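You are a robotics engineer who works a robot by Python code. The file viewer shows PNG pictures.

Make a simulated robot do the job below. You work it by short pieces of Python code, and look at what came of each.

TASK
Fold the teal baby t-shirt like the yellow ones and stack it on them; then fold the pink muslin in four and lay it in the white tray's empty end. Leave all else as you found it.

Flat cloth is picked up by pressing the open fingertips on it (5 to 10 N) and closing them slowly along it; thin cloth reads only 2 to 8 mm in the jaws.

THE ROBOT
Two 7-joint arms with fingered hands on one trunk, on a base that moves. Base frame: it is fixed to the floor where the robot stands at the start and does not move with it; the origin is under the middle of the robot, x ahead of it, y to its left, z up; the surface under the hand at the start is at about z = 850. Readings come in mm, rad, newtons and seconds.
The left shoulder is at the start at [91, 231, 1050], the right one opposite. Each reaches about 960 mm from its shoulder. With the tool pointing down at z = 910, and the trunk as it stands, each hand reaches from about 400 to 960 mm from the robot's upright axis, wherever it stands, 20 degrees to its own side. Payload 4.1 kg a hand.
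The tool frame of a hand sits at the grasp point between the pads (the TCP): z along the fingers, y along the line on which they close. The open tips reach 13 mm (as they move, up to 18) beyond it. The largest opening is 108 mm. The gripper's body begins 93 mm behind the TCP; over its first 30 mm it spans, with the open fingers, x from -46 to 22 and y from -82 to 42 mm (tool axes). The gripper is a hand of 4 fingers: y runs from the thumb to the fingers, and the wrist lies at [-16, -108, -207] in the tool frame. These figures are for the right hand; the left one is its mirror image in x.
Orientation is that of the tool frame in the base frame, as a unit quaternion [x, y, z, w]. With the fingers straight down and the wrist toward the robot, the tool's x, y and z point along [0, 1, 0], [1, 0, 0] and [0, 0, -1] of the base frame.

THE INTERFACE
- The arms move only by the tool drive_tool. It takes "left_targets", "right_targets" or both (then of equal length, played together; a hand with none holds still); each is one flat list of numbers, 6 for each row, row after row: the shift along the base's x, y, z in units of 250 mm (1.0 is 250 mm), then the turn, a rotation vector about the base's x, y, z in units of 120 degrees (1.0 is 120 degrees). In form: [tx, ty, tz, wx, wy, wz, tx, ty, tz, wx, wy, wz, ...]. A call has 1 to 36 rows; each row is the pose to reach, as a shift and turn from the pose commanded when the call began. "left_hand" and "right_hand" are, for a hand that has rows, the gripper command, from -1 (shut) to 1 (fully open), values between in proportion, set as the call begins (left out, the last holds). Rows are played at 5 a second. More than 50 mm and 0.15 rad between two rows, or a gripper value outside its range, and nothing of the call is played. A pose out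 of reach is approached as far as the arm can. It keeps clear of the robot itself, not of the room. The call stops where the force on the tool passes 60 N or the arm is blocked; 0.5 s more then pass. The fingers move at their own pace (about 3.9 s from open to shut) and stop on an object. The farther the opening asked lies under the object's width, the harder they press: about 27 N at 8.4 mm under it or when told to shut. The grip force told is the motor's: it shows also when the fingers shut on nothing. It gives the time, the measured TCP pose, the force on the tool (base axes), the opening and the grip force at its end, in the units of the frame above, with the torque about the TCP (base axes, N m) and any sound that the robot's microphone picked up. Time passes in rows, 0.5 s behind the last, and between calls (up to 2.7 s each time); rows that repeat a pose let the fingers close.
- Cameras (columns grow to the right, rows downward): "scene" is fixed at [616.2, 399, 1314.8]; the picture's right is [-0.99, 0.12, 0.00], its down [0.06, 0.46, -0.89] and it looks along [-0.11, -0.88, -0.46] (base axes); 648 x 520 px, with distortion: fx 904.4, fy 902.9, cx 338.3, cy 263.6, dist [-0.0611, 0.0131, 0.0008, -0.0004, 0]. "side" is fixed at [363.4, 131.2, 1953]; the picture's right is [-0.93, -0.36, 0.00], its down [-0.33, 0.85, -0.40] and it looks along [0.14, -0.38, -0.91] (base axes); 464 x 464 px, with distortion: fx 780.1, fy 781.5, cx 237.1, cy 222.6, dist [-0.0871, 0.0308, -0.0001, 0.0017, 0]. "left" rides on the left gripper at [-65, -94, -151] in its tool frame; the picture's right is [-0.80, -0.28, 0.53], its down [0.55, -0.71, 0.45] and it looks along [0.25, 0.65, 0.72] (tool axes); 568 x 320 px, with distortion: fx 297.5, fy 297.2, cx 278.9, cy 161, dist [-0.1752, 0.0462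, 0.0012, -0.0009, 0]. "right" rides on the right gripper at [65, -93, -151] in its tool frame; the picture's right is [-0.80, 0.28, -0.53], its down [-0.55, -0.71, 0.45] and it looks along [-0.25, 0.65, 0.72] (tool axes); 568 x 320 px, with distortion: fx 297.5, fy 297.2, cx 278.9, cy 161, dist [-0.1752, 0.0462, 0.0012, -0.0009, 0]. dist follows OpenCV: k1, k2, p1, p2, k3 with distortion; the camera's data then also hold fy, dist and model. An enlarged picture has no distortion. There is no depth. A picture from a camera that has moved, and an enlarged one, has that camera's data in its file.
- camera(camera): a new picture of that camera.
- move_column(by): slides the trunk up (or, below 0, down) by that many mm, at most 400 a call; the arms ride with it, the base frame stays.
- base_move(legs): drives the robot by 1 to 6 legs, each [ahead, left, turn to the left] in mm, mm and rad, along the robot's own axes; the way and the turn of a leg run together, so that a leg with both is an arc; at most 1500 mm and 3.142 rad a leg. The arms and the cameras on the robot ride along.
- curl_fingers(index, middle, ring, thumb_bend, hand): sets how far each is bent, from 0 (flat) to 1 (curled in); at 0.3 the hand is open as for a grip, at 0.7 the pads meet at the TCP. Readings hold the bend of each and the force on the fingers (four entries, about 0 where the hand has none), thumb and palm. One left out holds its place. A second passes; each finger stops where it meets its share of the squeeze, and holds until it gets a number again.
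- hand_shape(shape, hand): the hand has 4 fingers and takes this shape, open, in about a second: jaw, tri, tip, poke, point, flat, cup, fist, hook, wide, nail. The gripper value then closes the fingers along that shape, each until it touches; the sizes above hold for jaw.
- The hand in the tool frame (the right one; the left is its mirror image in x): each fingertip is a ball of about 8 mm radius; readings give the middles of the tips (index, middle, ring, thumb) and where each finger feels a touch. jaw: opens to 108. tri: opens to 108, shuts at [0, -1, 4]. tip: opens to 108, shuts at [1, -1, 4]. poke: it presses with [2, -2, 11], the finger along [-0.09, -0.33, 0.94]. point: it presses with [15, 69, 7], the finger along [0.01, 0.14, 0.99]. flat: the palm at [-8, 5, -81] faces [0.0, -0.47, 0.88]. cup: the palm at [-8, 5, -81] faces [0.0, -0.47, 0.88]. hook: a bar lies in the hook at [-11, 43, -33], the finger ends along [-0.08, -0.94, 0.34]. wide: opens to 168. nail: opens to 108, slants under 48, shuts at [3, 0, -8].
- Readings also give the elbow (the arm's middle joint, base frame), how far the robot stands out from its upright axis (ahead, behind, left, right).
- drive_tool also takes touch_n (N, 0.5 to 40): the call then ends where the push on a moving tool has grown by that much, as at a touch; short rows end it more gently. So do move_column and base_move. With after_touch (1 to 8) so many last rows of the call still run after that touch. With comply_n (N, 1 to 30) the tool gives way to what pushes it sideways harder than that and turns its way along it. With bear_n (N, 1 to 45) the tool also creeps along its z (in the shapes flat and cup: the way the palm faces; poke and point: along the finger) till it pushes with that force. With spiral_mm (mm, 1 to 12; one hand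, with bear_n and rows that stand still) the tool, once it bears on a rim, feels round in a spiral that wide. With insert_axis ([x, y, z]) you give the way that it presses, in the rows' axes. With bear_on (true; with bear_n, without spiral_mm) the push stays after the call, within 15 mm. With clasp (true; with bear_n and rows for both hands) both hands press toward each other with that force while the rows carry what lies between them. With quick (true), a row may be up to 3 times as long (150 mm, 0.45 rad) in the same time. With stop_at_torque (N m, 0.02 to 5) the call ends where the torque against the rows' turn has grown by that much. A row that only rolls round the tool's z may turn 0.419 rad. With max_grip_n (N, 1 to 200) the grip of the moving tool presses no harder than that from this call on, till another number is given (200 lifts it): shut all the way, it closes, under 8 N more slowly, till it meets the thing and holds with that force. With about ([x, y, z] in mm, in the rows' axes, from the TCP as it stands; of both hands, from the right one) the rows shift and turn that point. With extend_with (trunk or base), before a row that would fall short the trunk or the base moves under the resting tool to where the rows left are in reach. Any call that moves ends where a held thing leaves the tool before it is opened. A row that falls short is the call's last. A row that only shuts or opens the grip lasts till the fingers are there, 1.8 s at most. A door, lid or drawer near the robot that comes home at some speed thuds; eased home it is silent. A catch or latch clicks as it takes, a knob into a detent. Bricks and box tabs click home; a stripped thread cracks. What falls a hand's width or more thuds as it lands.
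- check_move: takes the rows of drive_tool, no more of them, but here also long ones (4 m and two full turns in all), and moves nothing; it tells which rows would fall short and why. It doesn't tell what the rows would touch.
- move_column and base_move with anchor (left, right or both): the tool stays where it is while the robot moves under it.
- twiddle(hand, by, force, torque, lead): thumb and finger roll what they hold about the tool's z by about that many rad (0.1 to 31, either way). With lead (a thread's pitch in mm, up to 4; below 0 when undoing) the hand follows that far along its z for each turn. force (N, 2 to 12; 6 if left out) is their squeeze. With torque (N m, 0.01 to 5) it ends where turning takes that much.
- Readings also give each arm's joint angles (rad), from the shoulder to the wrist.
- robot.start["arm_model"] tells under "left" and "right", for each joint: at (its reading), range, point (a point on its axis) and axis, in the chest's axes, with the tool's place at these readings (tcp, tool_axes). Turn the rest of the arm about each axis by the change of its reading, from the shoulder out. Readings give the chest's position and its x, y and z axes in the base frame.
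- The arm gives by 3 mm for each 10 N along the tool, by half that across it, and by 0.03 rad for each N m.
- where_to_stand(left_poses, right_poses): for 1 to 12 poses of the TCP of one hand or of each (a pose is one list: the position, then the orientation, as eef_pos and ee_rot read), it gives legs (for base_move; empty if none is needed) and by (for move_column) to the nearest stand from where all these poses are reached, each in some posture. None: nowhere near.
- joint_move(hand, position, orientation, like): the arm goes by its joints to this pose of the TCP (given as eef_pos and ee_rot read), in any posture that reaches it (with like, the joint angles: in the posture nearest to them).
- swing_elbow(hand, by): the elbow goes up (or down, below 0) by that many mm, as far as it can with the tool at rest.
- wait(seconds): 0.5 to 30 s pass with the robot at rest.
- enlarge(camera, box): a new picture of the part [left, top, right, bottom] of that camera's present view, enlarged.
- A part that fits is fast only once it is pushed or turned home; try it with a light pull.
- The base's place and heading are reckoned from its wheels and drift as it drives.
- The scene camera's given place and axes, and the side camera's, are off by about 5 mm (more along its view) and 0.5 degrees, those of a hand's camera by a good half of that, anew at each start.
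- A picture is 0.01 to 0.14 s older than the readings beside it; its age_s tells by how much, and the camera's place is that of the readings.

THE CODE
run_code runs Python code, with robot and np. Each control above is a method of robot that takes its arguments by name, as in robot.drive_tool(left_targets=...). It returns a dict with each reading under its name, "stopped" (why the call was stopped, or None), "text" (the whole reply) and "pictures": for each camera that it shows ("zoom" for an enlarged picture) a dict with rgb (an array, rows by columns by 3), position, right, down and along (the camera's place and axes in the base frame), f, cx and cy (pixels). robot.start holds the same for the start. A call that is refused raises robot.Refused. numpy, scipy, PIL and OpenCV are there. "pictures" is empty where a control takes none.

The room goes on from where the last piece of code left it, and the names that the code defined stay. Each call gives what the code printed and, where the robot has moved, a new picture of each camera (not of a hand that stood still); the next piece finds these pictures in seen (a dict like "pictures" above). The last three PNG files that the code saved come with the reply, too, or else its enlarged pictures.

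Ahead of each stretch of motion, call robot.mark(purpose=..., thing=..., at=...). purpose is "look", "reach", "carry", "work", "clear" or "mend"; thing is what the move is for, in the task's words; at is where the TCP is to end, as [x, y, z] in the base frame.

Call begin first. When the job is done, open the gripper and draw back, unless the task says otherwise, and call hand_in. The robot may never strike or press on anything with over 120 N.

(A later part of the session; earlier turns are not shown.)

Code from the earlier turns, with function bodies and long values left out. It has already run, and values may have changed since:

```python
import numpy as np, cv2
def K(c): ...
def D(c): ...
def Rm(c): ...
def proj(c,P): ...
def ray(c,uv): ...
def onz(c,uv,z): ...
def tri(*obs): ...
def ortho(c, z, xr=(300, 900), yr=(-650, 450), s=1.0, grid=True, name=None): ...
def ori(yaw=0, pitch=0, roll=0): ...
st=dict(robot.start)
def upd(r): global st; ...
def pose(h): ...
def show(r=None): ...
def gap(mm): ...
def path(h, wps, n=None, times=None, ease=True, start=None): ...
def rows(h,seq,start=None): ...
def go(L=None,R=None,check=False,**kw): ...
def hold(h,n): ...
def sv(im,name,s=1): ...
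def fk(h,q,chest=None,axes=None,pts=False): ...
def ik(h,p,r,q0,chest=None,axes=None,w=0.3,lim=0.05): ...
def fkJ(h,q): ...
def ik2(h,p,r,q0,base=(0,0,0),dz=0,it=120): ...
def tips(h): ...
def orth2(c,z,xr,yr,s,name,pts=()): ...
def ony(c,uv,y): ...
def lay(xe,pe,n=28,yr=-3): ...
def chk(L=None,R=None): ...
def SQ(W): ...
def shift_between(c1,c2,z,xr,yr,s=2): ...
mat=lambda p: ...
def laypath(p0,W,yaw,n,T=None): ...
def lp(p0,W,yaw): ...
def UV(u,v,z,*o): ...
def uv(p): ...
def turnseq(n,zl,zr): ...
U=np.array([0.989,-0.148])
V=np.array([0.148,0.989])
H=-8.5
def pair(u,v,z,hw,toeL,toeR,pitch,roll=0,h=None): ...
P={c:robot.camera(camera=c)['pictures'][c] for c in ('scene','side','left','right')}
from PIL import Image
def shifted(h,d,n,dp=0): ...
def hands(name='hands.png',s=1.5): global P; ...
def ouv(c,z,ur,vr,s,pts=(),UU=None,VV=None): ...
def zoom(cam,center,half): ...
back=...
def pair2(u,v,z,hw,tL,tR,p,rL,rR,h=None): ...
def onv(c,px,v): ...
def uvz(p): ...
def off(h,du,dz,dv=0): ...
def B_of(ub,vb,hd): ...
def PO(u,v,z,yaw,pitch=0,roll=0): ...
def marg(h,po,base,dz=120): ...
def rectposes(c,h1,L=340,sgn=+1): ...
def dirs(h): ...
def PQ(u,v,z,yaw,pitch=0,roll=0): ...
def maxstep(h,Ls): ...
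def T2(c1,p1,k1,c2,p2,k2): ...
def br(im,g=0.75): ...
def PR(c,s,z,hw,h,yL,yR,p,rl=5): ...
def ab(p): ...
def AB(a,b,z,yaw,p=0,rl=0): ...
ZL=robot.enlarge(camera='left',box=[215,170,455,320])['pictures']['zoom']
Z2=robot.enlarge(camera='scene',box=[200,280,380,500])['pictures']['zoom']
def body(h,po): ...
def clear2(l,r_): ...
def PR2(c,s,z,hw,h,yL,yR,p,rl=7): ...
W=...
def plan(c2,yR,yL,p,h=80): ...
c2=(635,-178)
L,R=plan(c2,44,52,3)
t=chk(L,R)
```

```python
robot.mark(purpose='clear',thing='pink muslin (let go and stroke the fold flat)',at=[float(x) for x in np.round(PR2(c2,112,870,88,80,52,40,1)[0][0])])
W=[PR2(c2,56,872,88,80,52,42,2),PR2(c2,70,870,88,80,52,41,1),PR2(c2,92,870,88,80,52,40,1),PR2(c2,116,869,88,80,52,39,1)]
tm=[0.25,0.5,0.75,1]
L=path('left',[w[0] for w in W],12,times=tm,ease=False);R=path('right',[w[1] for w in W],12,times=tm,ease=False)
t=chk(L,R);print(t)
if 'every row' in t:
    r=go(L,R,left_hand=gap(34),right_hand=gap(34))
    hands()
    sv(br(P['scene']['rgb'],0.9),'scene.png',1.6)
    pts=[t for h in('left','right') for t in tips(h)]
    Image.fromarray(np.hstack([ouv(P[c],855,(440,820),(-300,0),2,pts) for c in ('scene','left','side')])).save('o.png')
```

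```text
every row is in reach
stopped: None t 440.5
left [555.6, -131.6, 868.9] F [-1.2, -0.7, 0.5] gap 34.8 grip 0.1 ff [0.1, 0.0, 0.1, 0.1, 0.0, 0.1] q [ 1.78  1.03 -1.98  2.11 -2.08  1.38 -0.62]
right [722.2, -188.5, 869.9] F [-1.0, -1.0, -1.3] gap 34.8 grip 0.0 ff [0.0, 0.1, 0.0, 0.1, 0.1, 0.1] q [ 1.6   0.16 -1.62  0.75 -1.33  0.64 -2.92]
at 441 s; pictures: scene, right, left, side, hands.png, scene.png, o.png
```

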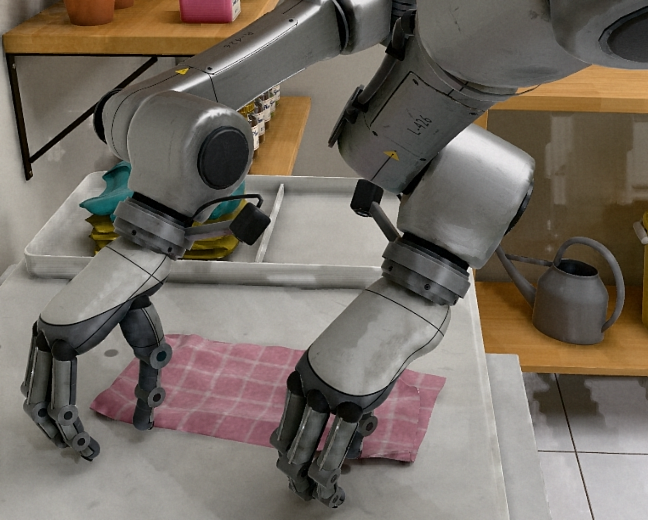

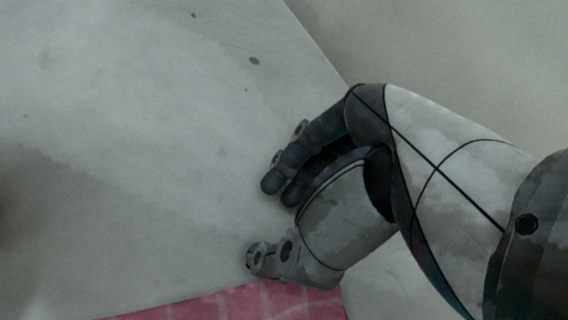

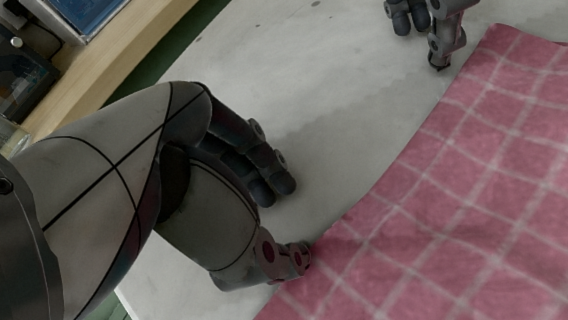

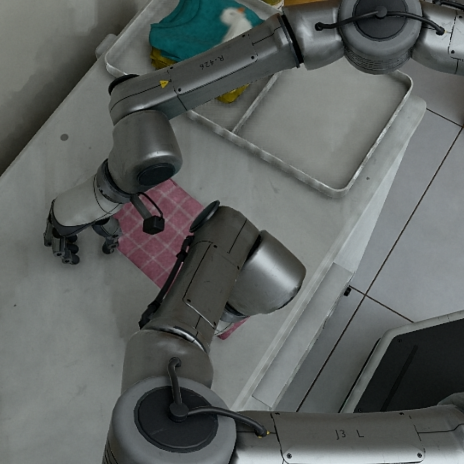

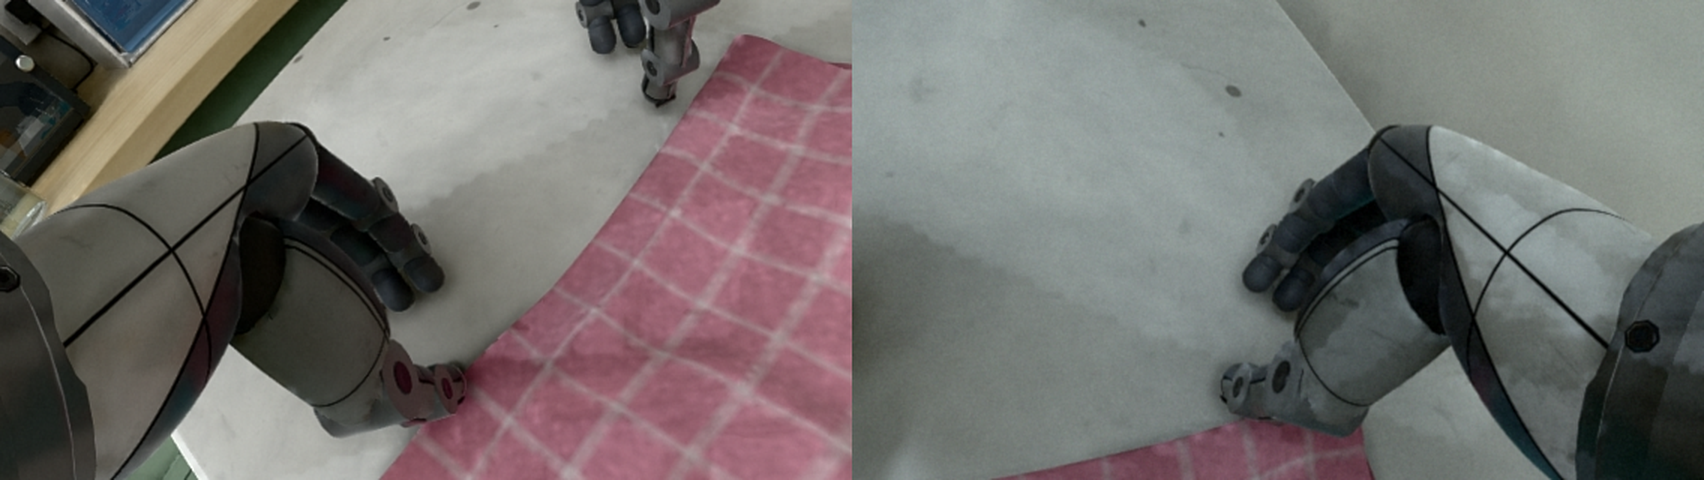

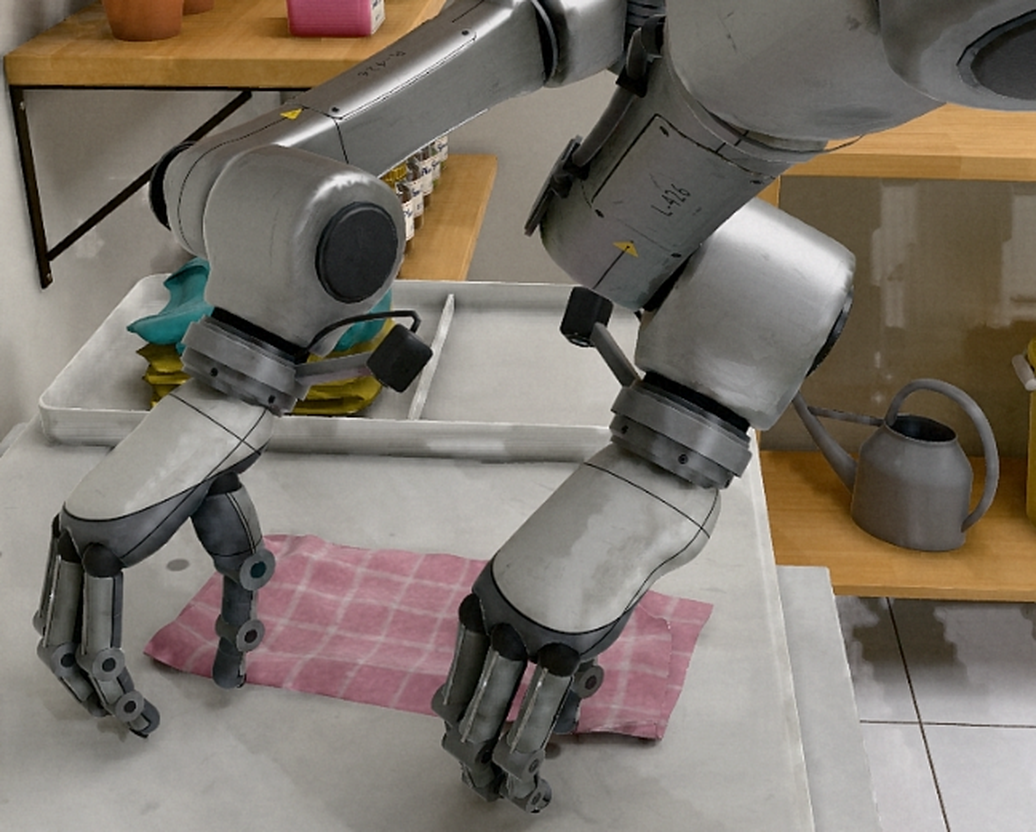

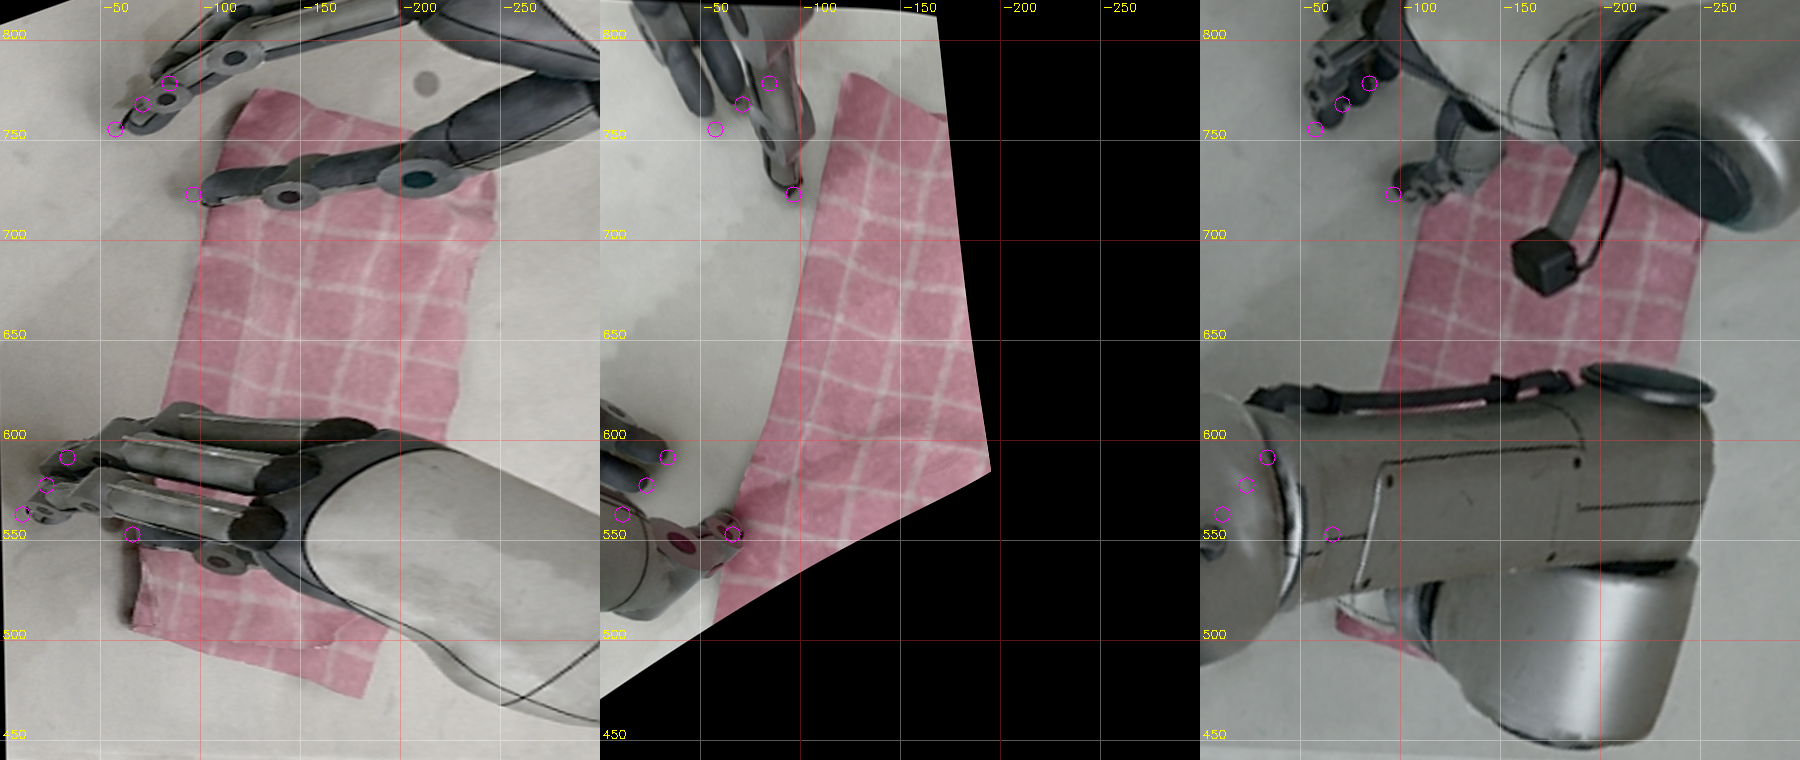

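```python
c3=(622,-158); h3=-12.5
w=PR(c3,0,925,48,h3,h3-12,h3+12,1.6,9)
print(round(clear2(*w)))
WL=[PQ(560,-48,905,50,1,-7),PQ(590,-60,945,15,2,-8),w[0]]
WR=[PQ(740,-85,910,37,2,7),PQ(690,-185,950,20,2,8),w[1]]
n=16; tm=[0.17,0.55,1]
L=path('left',WL,n,times=tm);R=path('right',WR,n,times=tm)
print([round(clear2(a,b)) for a,b in zip(L,R)],maxstep('left',L))
t=chk(L,R);print(t)
robot.mark(purpose='reach',thing='pink muslin (middle line, for the second fold)',at=[float(x) for x in np.round(w[0][0])])
if 'every row' in t and min(clear2(a,b) for a,b in zip(L,R))>0 and maxstep('left',L)[1]<0.15:
    r=go(L,R,left_hand=gap(52),right_hand=gap(52))
    hands()
    sv(br(P['scene']['rgb'],0.9),'scene.png',1.6)
    dd,ll=dirs(h3); UU=dd[0]*U+dd[1]*V; VV=ll[0]*U+ll[1]*V
    pts=[t for h in('left','right') for t in tips(h)]
    print([tuple(ab(p)) for p in pts])
    Image.fromarray(np.hstack([ouv(P[c],855,(470,820),(-130,90),2.4,pts,UU,VV) for c in ('scene','left','right')])).save('o.png')
```

```text
13
[62, 65, 65, 67, 66, 59, 52, 50, 45, 38, 31, 24, 18, 14, 13, 13] (np.float64(12.1), 0.129)
every row is in reach
stopped: None t 444.8
left [608.6, -203.6, 925.1] F [-0.7, 0.2, 1.1] gap 51.3 grip 0.1 ff [0.0, 0.0, 0.0, 0.0, 0.0, 0.0] q [ 1.85  1.23 -2.09  1.85 -1.58  0.35 -2.48]
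right [574.2, -292.3, 925.1] F [-0.8, -1.7, 0.1] gap 49.8 grip 0.0 ff [0.1, 0.0, 0.0, 0.1, 0.1, 0.0] q [ 2.06  0.44 -1.93  1.71 -1.92  0.86 -1.16]
[(np.float64(671.5), np.float64(13.7)), (np.float64(676.1), np.float64(29.5)), (np.float64(680.1), np.float64(48.1)), (np.float64(608.5), np.float64(37.8)), (np.float64(671.2), np.float64(-51.5)), (np.float64(674.4), np.float64(-68.8)), (np.float64(679.8), np.float64(-86.2)), (np.float64(609.0), np.float64(-76.1))]
at 445 s; pictures: scene, right, left, side, hands.png, scene.png, o.png
```

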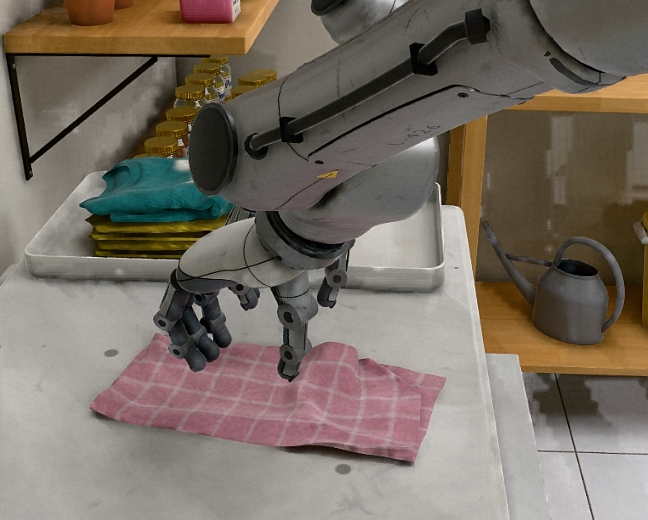

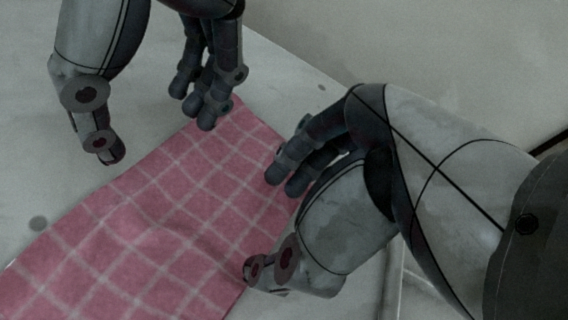

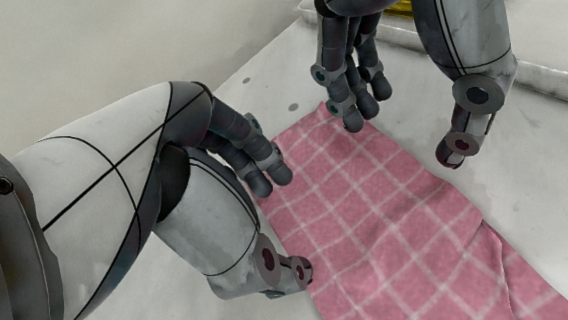

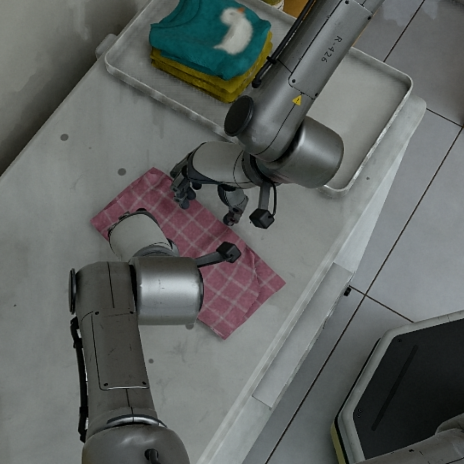

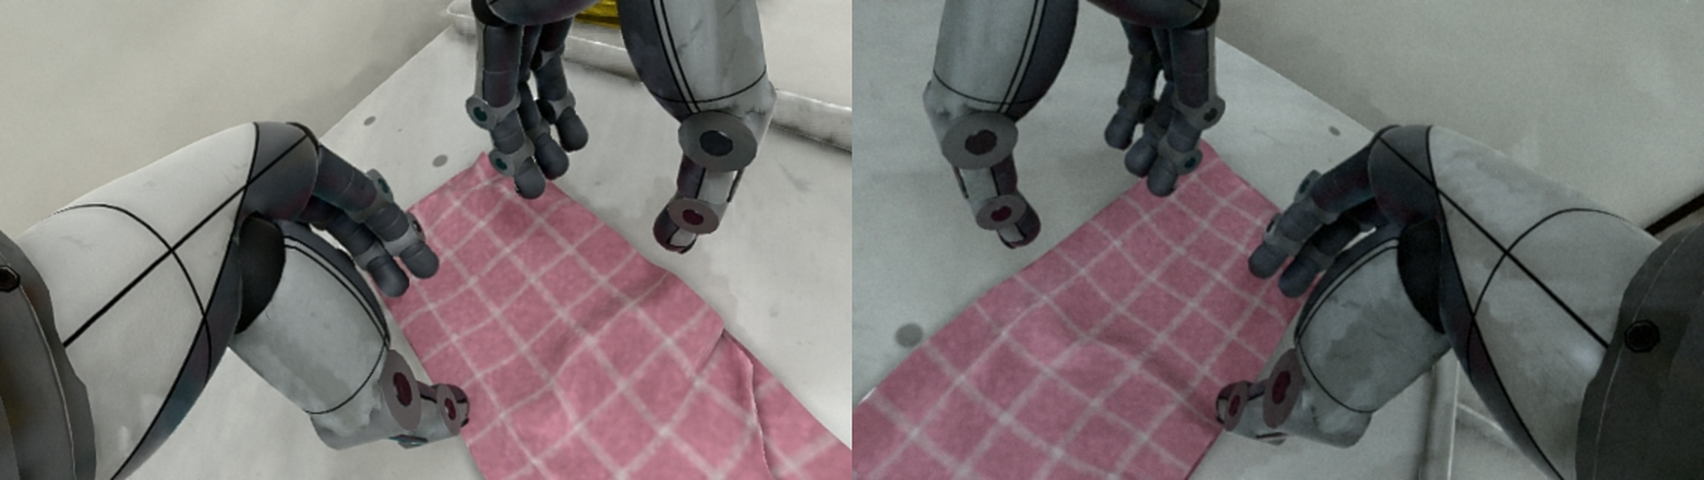

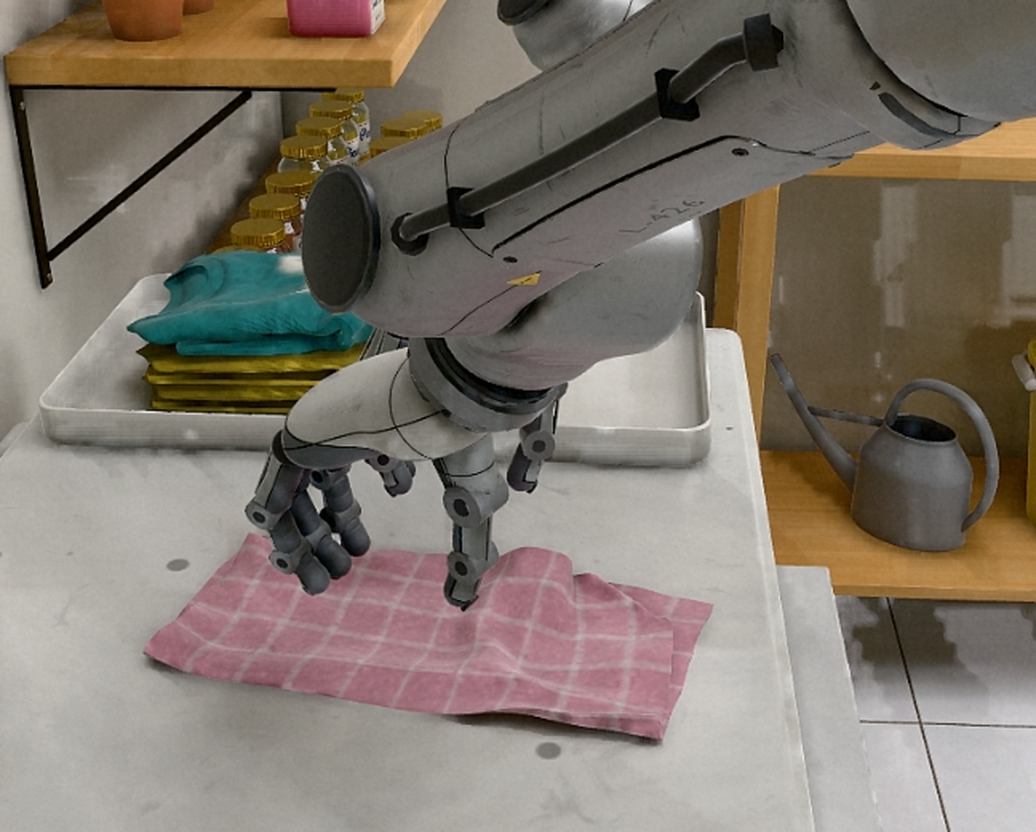

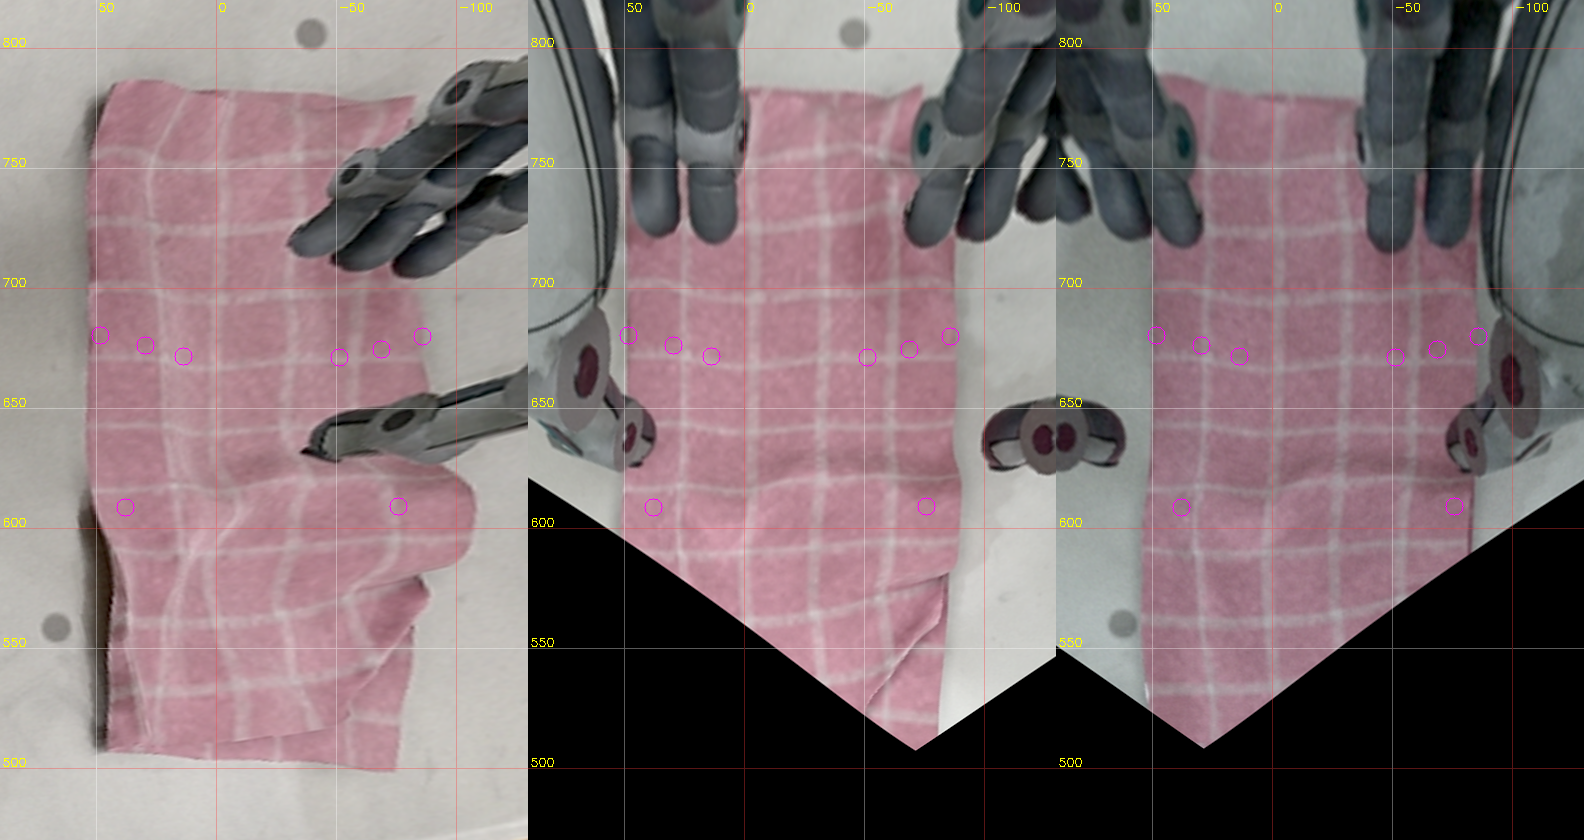

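```python
w=PR(c3,-0.5,869,47,h3,h3-12,h3+12,1.6,8.5)
print(round(clear2(*w)))
L=path('left',[w[0]],5);R=path('right',[w[1]],5)
t=chk(L,R);print(t)
if 'every row' in t:
    r=go(L,R,left_hand=gap(55),right_hand=gap(55))
    r=go(hold('left',6),hold('right',6),bear_n=10)
    for h in('left','right'): print(h,[ (tuple(ab(t)),round(t[2],1)) for t in tips(h)],st[h+'_torque'])
    hands()
```

```text
8
every row is in reach
stopped: None t 446.3
left [608.0, -204.4, 869.0] F [-1.3, 0.0, 0.2] gap 54.6 grip 0.1 ff [0.1, 0.0, 0.0, 0.0, 0.1, 0.0] q [ 1.76  1.16 -2.09  1.83 -1.83  0.3  -2.25]
right [573.8, -292.4, 868.9] F [-1.0, -1.1, 0.2] gap 54.9 grip 0.1 ff [0.0, 0.0, 0.0, 0.0, 0.0, 0.1] q [ 1.99  0.36 -1.97  1.69 -2.05  0.87 -1.05]
stopped: None t 447.9
left [606.2, -206.8, 864.0] F [0.5, 1.8, 10.8] gap 54.9 grip 0.0 ff [0.1, 0.7, 0.0, 0.1, 0.1, 0.0] q [ 1.75  1.15 -2.09  1.82 -1.82  0.3  -2.25]
right [574.3, -291.2, 863.9] F [-1.9, -2.1, 9.1] gap 55.5 grip 0.1 ff [0.0, 0.0, 0.0, 0.1, 0.0, 0.0] q [ 1.97  0.35 -1.97  1.67 -2.04  0.86 -1.06]
left [((np.float64(672.8), np.float64(8.3)), np.float64(861.5)), ((np.float64(676.8), np.float64(25.5)), np.float64(859.4)), ((np.float64(680.8), np.float64(44.6)), np.float64(860.7)), ((np.float64(606.5), np.float64(34.4)), np.float64(859.9))] [0.12, 0.08, -0.12]
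right [((np.float64(672.2), np.float64(-50.8)), np.float64(862.6)), ((np.float64(677.6), np.float64(-67.8)), np.float64(859.2)), ((np.float64(681.1), np.float64(-84.2)), np.float64(861.2)), ((np.float64(606.3), np.float64(-75.6)), np.float64(859.2))] [0.15, 0.23, 0.05]
at 448 s; pictures: scene, right, left, side, hands.png
```

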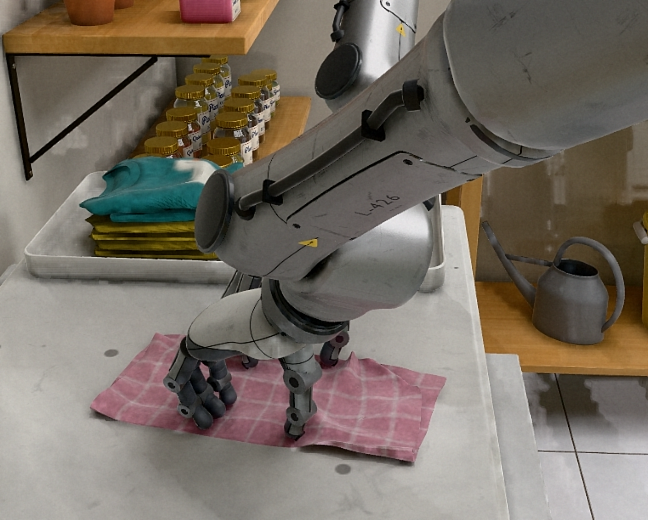

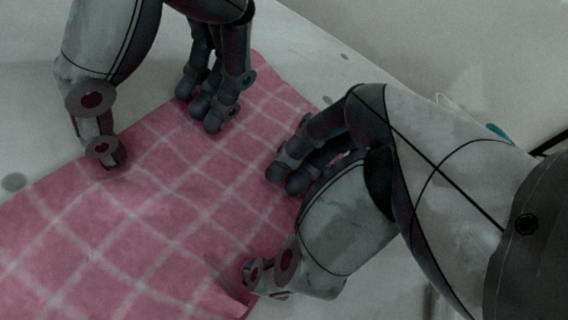

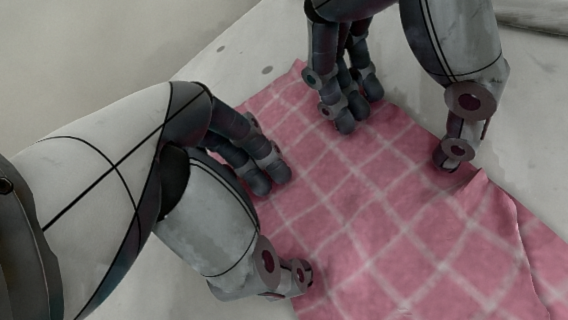

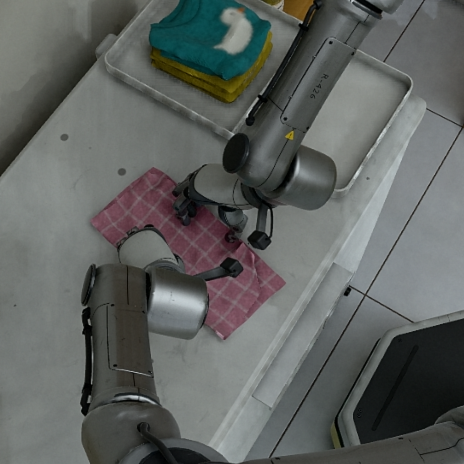

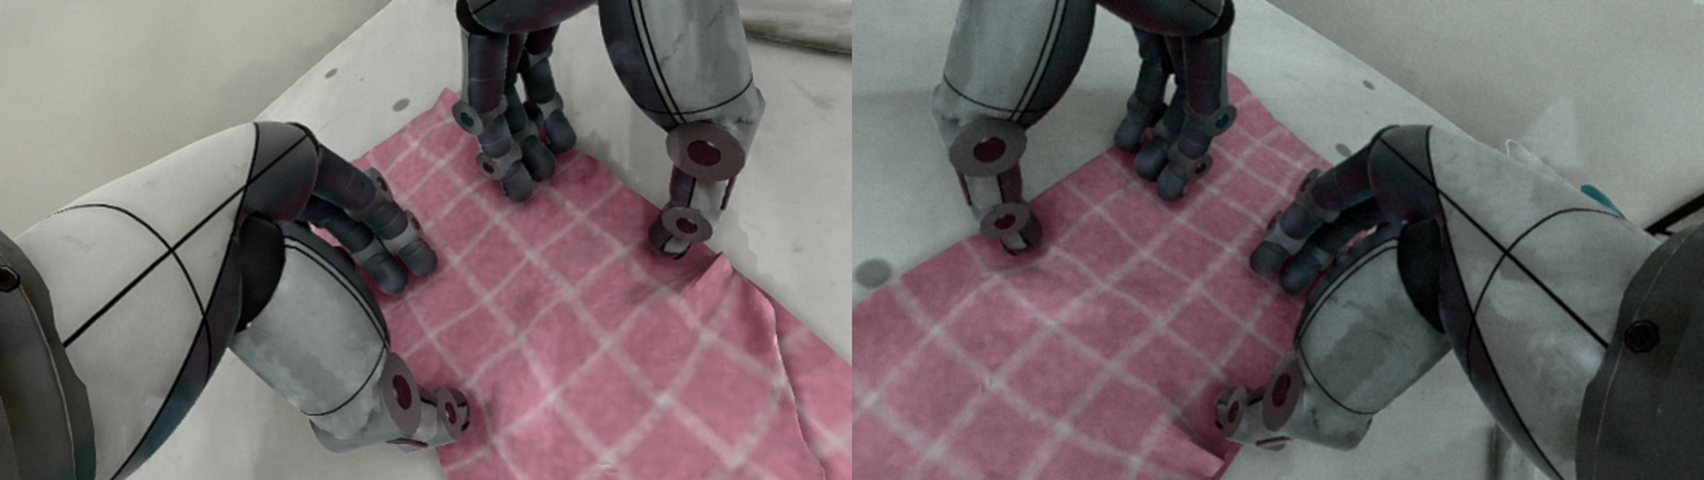

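```python
robot.mark(purpose='work',thing='pink muslin (pinch up the middle line again)',at=[float(x) for x in np.round(pose('left')[0])])
pl,rl=pose('left');pr,rr=pose('right')
r=go([(pl,ori(H+h3-12,1.1,-8.5))]*7,[(pr,ori(H+h3+12,0.6,8.5))]*7,bear_n=10,left_hand=gap(24),right_hand=gap(24))
for h in('left','right'): print(h,[ (tuple(ab(t)),round(t[2],1)) for t in tips(h)],st[h+'_torque'])
hands()
Image.fromarray(np.hstack([ouv(P[c],855,(470,820),(-130,90),2.4,(),UU,VV) for c in ('scene','left','side')])).save('o.png')
```

```text
stopped: None t 449.8
left [608.3, -208.3, 862.2] F [-0.4, -2.3, 8.9] gap 19.2 grip 3.2 ff [0.0, 0.1, 0.3, 0.1, 0.0, 0.0] q [ 1.74  1.15 -2.07  1.83 -1.88  0.31 -2.21]
right [575.9, -290.8, 862.5] F [1.4, 0.4, 8.2] gap 18.6 grip 1.8 ff [0.1, 0.0, 0.0, 0.0, 0.0, 0.0] q [ 1.97  0.35 -1.97  1.66 -2.03  0.86 -1.06]
left [((np.float64(651.9), np.float64(13.0)), np.float64(860.7)), ((np.float64(657.8), np.float64(30.3)), np.float64(858.9)), ((np.float64(660.9), np.float64(46.8)), np.float64(858.7)), ((np.float64(632.4), np.float64(25.2)), np.float64(860.9))] [0.25, -0.27, 0.01]
right [((np.float64(652.4), np.float64(-54.0)), np.float64(860.6)), ((np.float64(659.9), np.float64(-71.1)), np.float64(858.3)), ((np.float64(659.5), np.float64(-88.6)), np.float64(858.3)), ((np.float64(629.3), np.float64(-67.3)), np.float64(859.7))] [-0.05, -0.19, 0.08]
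at 450 s; pictures: scene, right, left, side, hands.png, o.png
```

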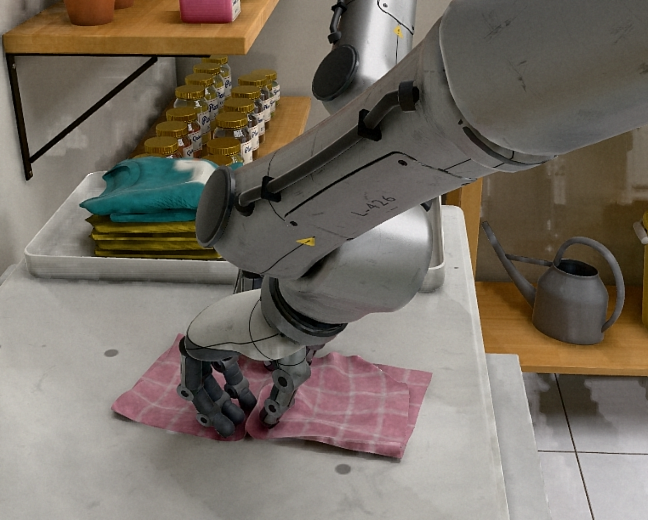

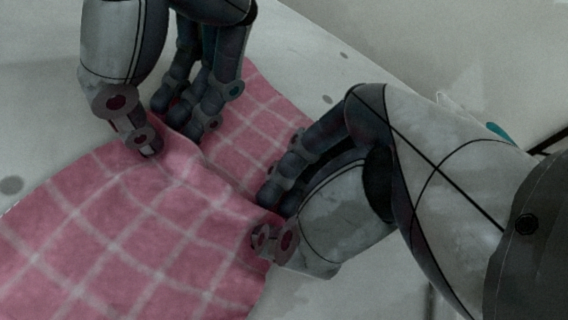

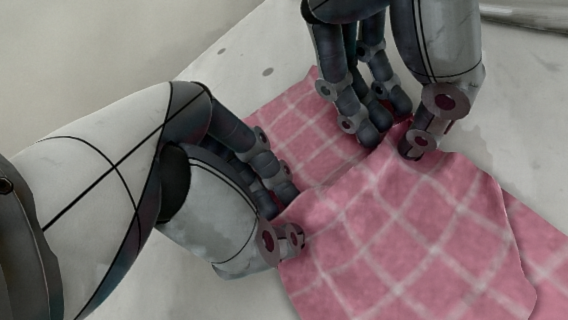

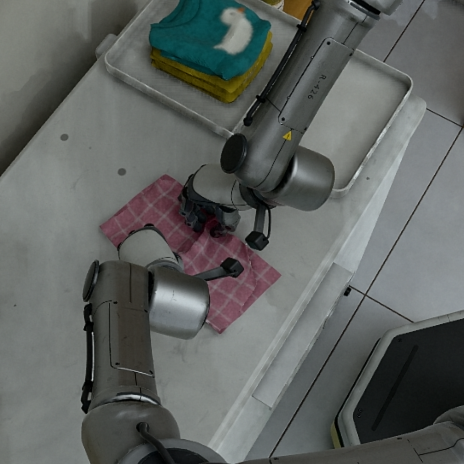

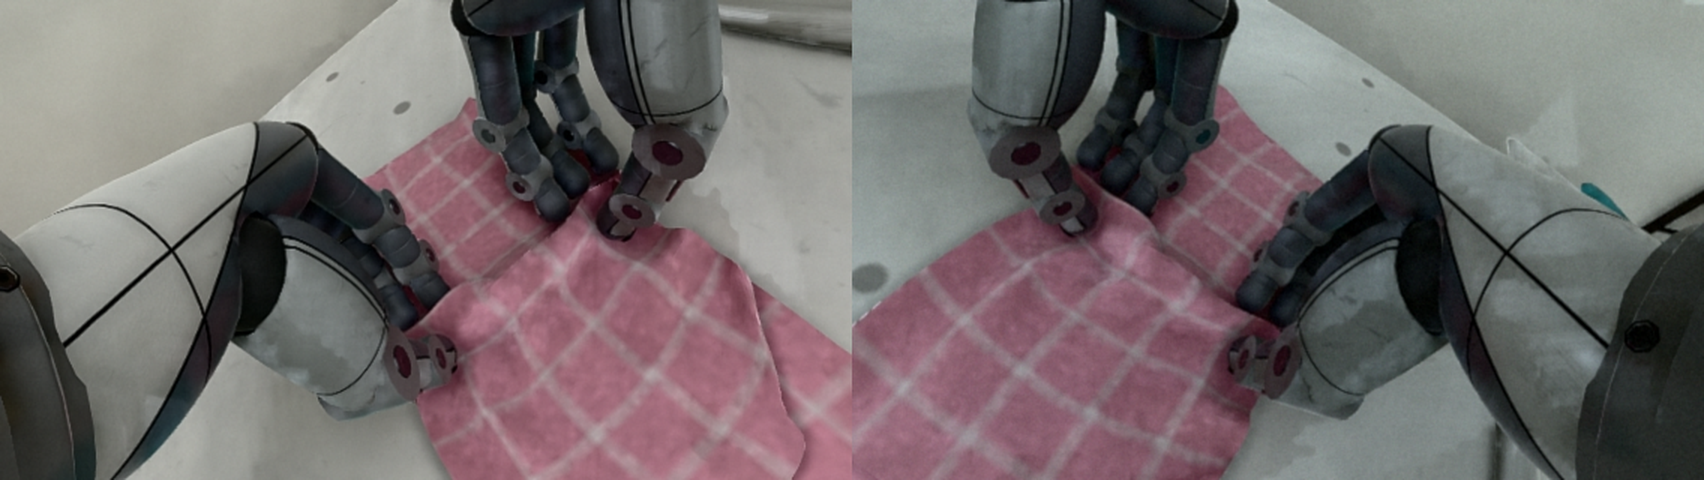

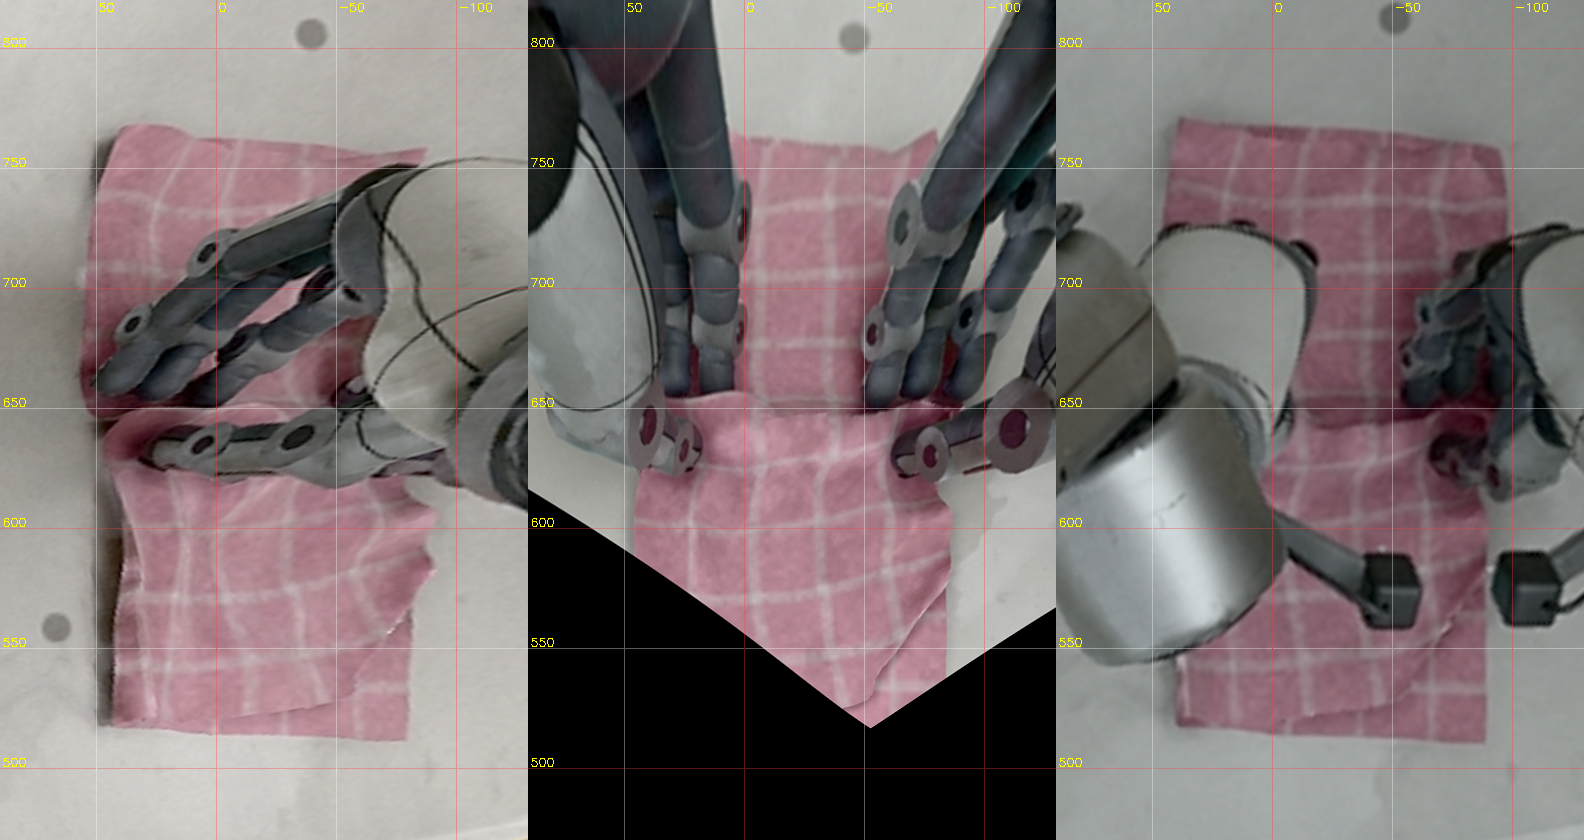

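```python
robot.mark(purpose='mend',thing='pink muslin (even out the second fold)',at=[float(x) for x in np.round(pose('left')[0])])
def tilt(h,pitch,du=0,dz=0):
    p,r=pose(h); s=-1 if h=='left' else 1
    return (p+back(h,du)+np.array([0,0,dz]),ori(H+h3+12*s,pitch,8.5*s))
L=path('left',[tilt('left',-7,0,2.5)],2);R=path('right',[tilt('right',-7,0,2.5)],2)
t=chk(L,R);print(t)
if 'every row' in t:
    r=go(L,R)
    L=path('left',[tilt('left',-7,11,1.5)],4,ease=False);R=path('right',[tilt('right',-7,11,1.5)],4,ease=False)
    L+=path('left',[tilt('left',2.5,11,-1.5)],3,start=L[-1]);R+=path('right',[tilt('right',2.5,11,-1.5)],3,start=R[-1])
    r=go(L,R,left_hand=gap(42),right_hand=gap(42))
    r=go(hold('left',4),hold('right',4),bear_n=10)
    for h in('left','right'): print(h,[ (tuple(ab(t)),round(t[2],1)) for t in tips(h)],st[h+'_torque'])
    hands()
    Image.fromarray(np.hstack([ouv(P[c],855,(470,820),(-130,90),2.4,(),UU,VV) for c in ('scene','left','side')])).save('o.png')
```

```text
every row is in reach
stopped: stopped in row 2 (left hand): the held thing left the tool; the commanded pose is now the measured one t 451.6
left [608.4, -207.8, 866.1] F [-1.7, 1.2, 7.5] gap 24.6 grip 0.1 ff [0.0, 0.3, 0.1, 0.0, 0.0, 0.1] q [ 1.72  1.13 -2.06  1.74 -1.46  0.43 -2.59]
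right [576.4, -289.6, 864.6] F [-0.9, -1.1, 0.5] gap 11.7 grip 0.9 ff [0.1, 0.0, 0.1, 0.1, 0.1, 0.1] q [ 1.94  0.39 -1.96  1.57 -1.79  0.79 -1.34]
stopped: None t 453.7
left [597.9, -202.5, 863.3] F [0.7, 0.1, 2.2] gap 39.0 grip 4.7 ff [0.1, 0.9, 0.0, 0.1, 0.0, 0.1] q [ 1.73  1.18 -2.04  1.87 -1.96  0.34 -2.14]
right [565.3, -288.7, 864.9] F [-1.5, -0.7, 5.4] gap 40.8 grip 0.0 ff [0.1, 0.0, 0.0, 0.1, 0.1, 0.0] q [ 1.99  0.34 -1.97  1.71 -2.08  0.89 -0.99]
stopped: None t 454.9
left [598.6, -202.7, 863.7] F [0.8, 1.0, 9.4] gap 32.7 grip 0.6 ff [0.0, 0.5, 0.0, 0.1, 0.1, 0.0] q [ 1.73  1.18 -2.05  1.87 -1.94  0.34 -2.15]
right [565.3, -288.4, 864.0] F [-1.6, -2.7, 9.8] gap 42.6 grip 0.1 ff [0.0, 0.1, 0.1, 0.0, 0.1, 0.0] q [ 1.99  0.34 -1.97  1.7  -2.07  0.89 -1.  ]
left [((np.float64(651.9), np.float64(11.3)), np.float64(862.0)), ((np.float64(660.1), np.float64(27.2)), np.float64(859.3)), ((np.float64(656.7), np.float64(47.8)), np.float64(859.7)), ((np.float64(612.3), np.float64(30.5)), np.float64(860.7))] [0.06, 0.3, -0.13]
right [((np.float64(656.6), np.float64(-51.8)), np.float64(862.4)), ((np.float64(662.3), np.float64(-68.8)), np.float64(860.5)), ((np.float64(665.1), np.float64(-86.8)), np.float64(861.6)), ((np.float64(603.1), np.float64(-74.3)), np.float64(859.3))] [0.4, -0.09, 0.17]
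at 455 s; pictures: scene, right, left, side, hands.png, o.png
```

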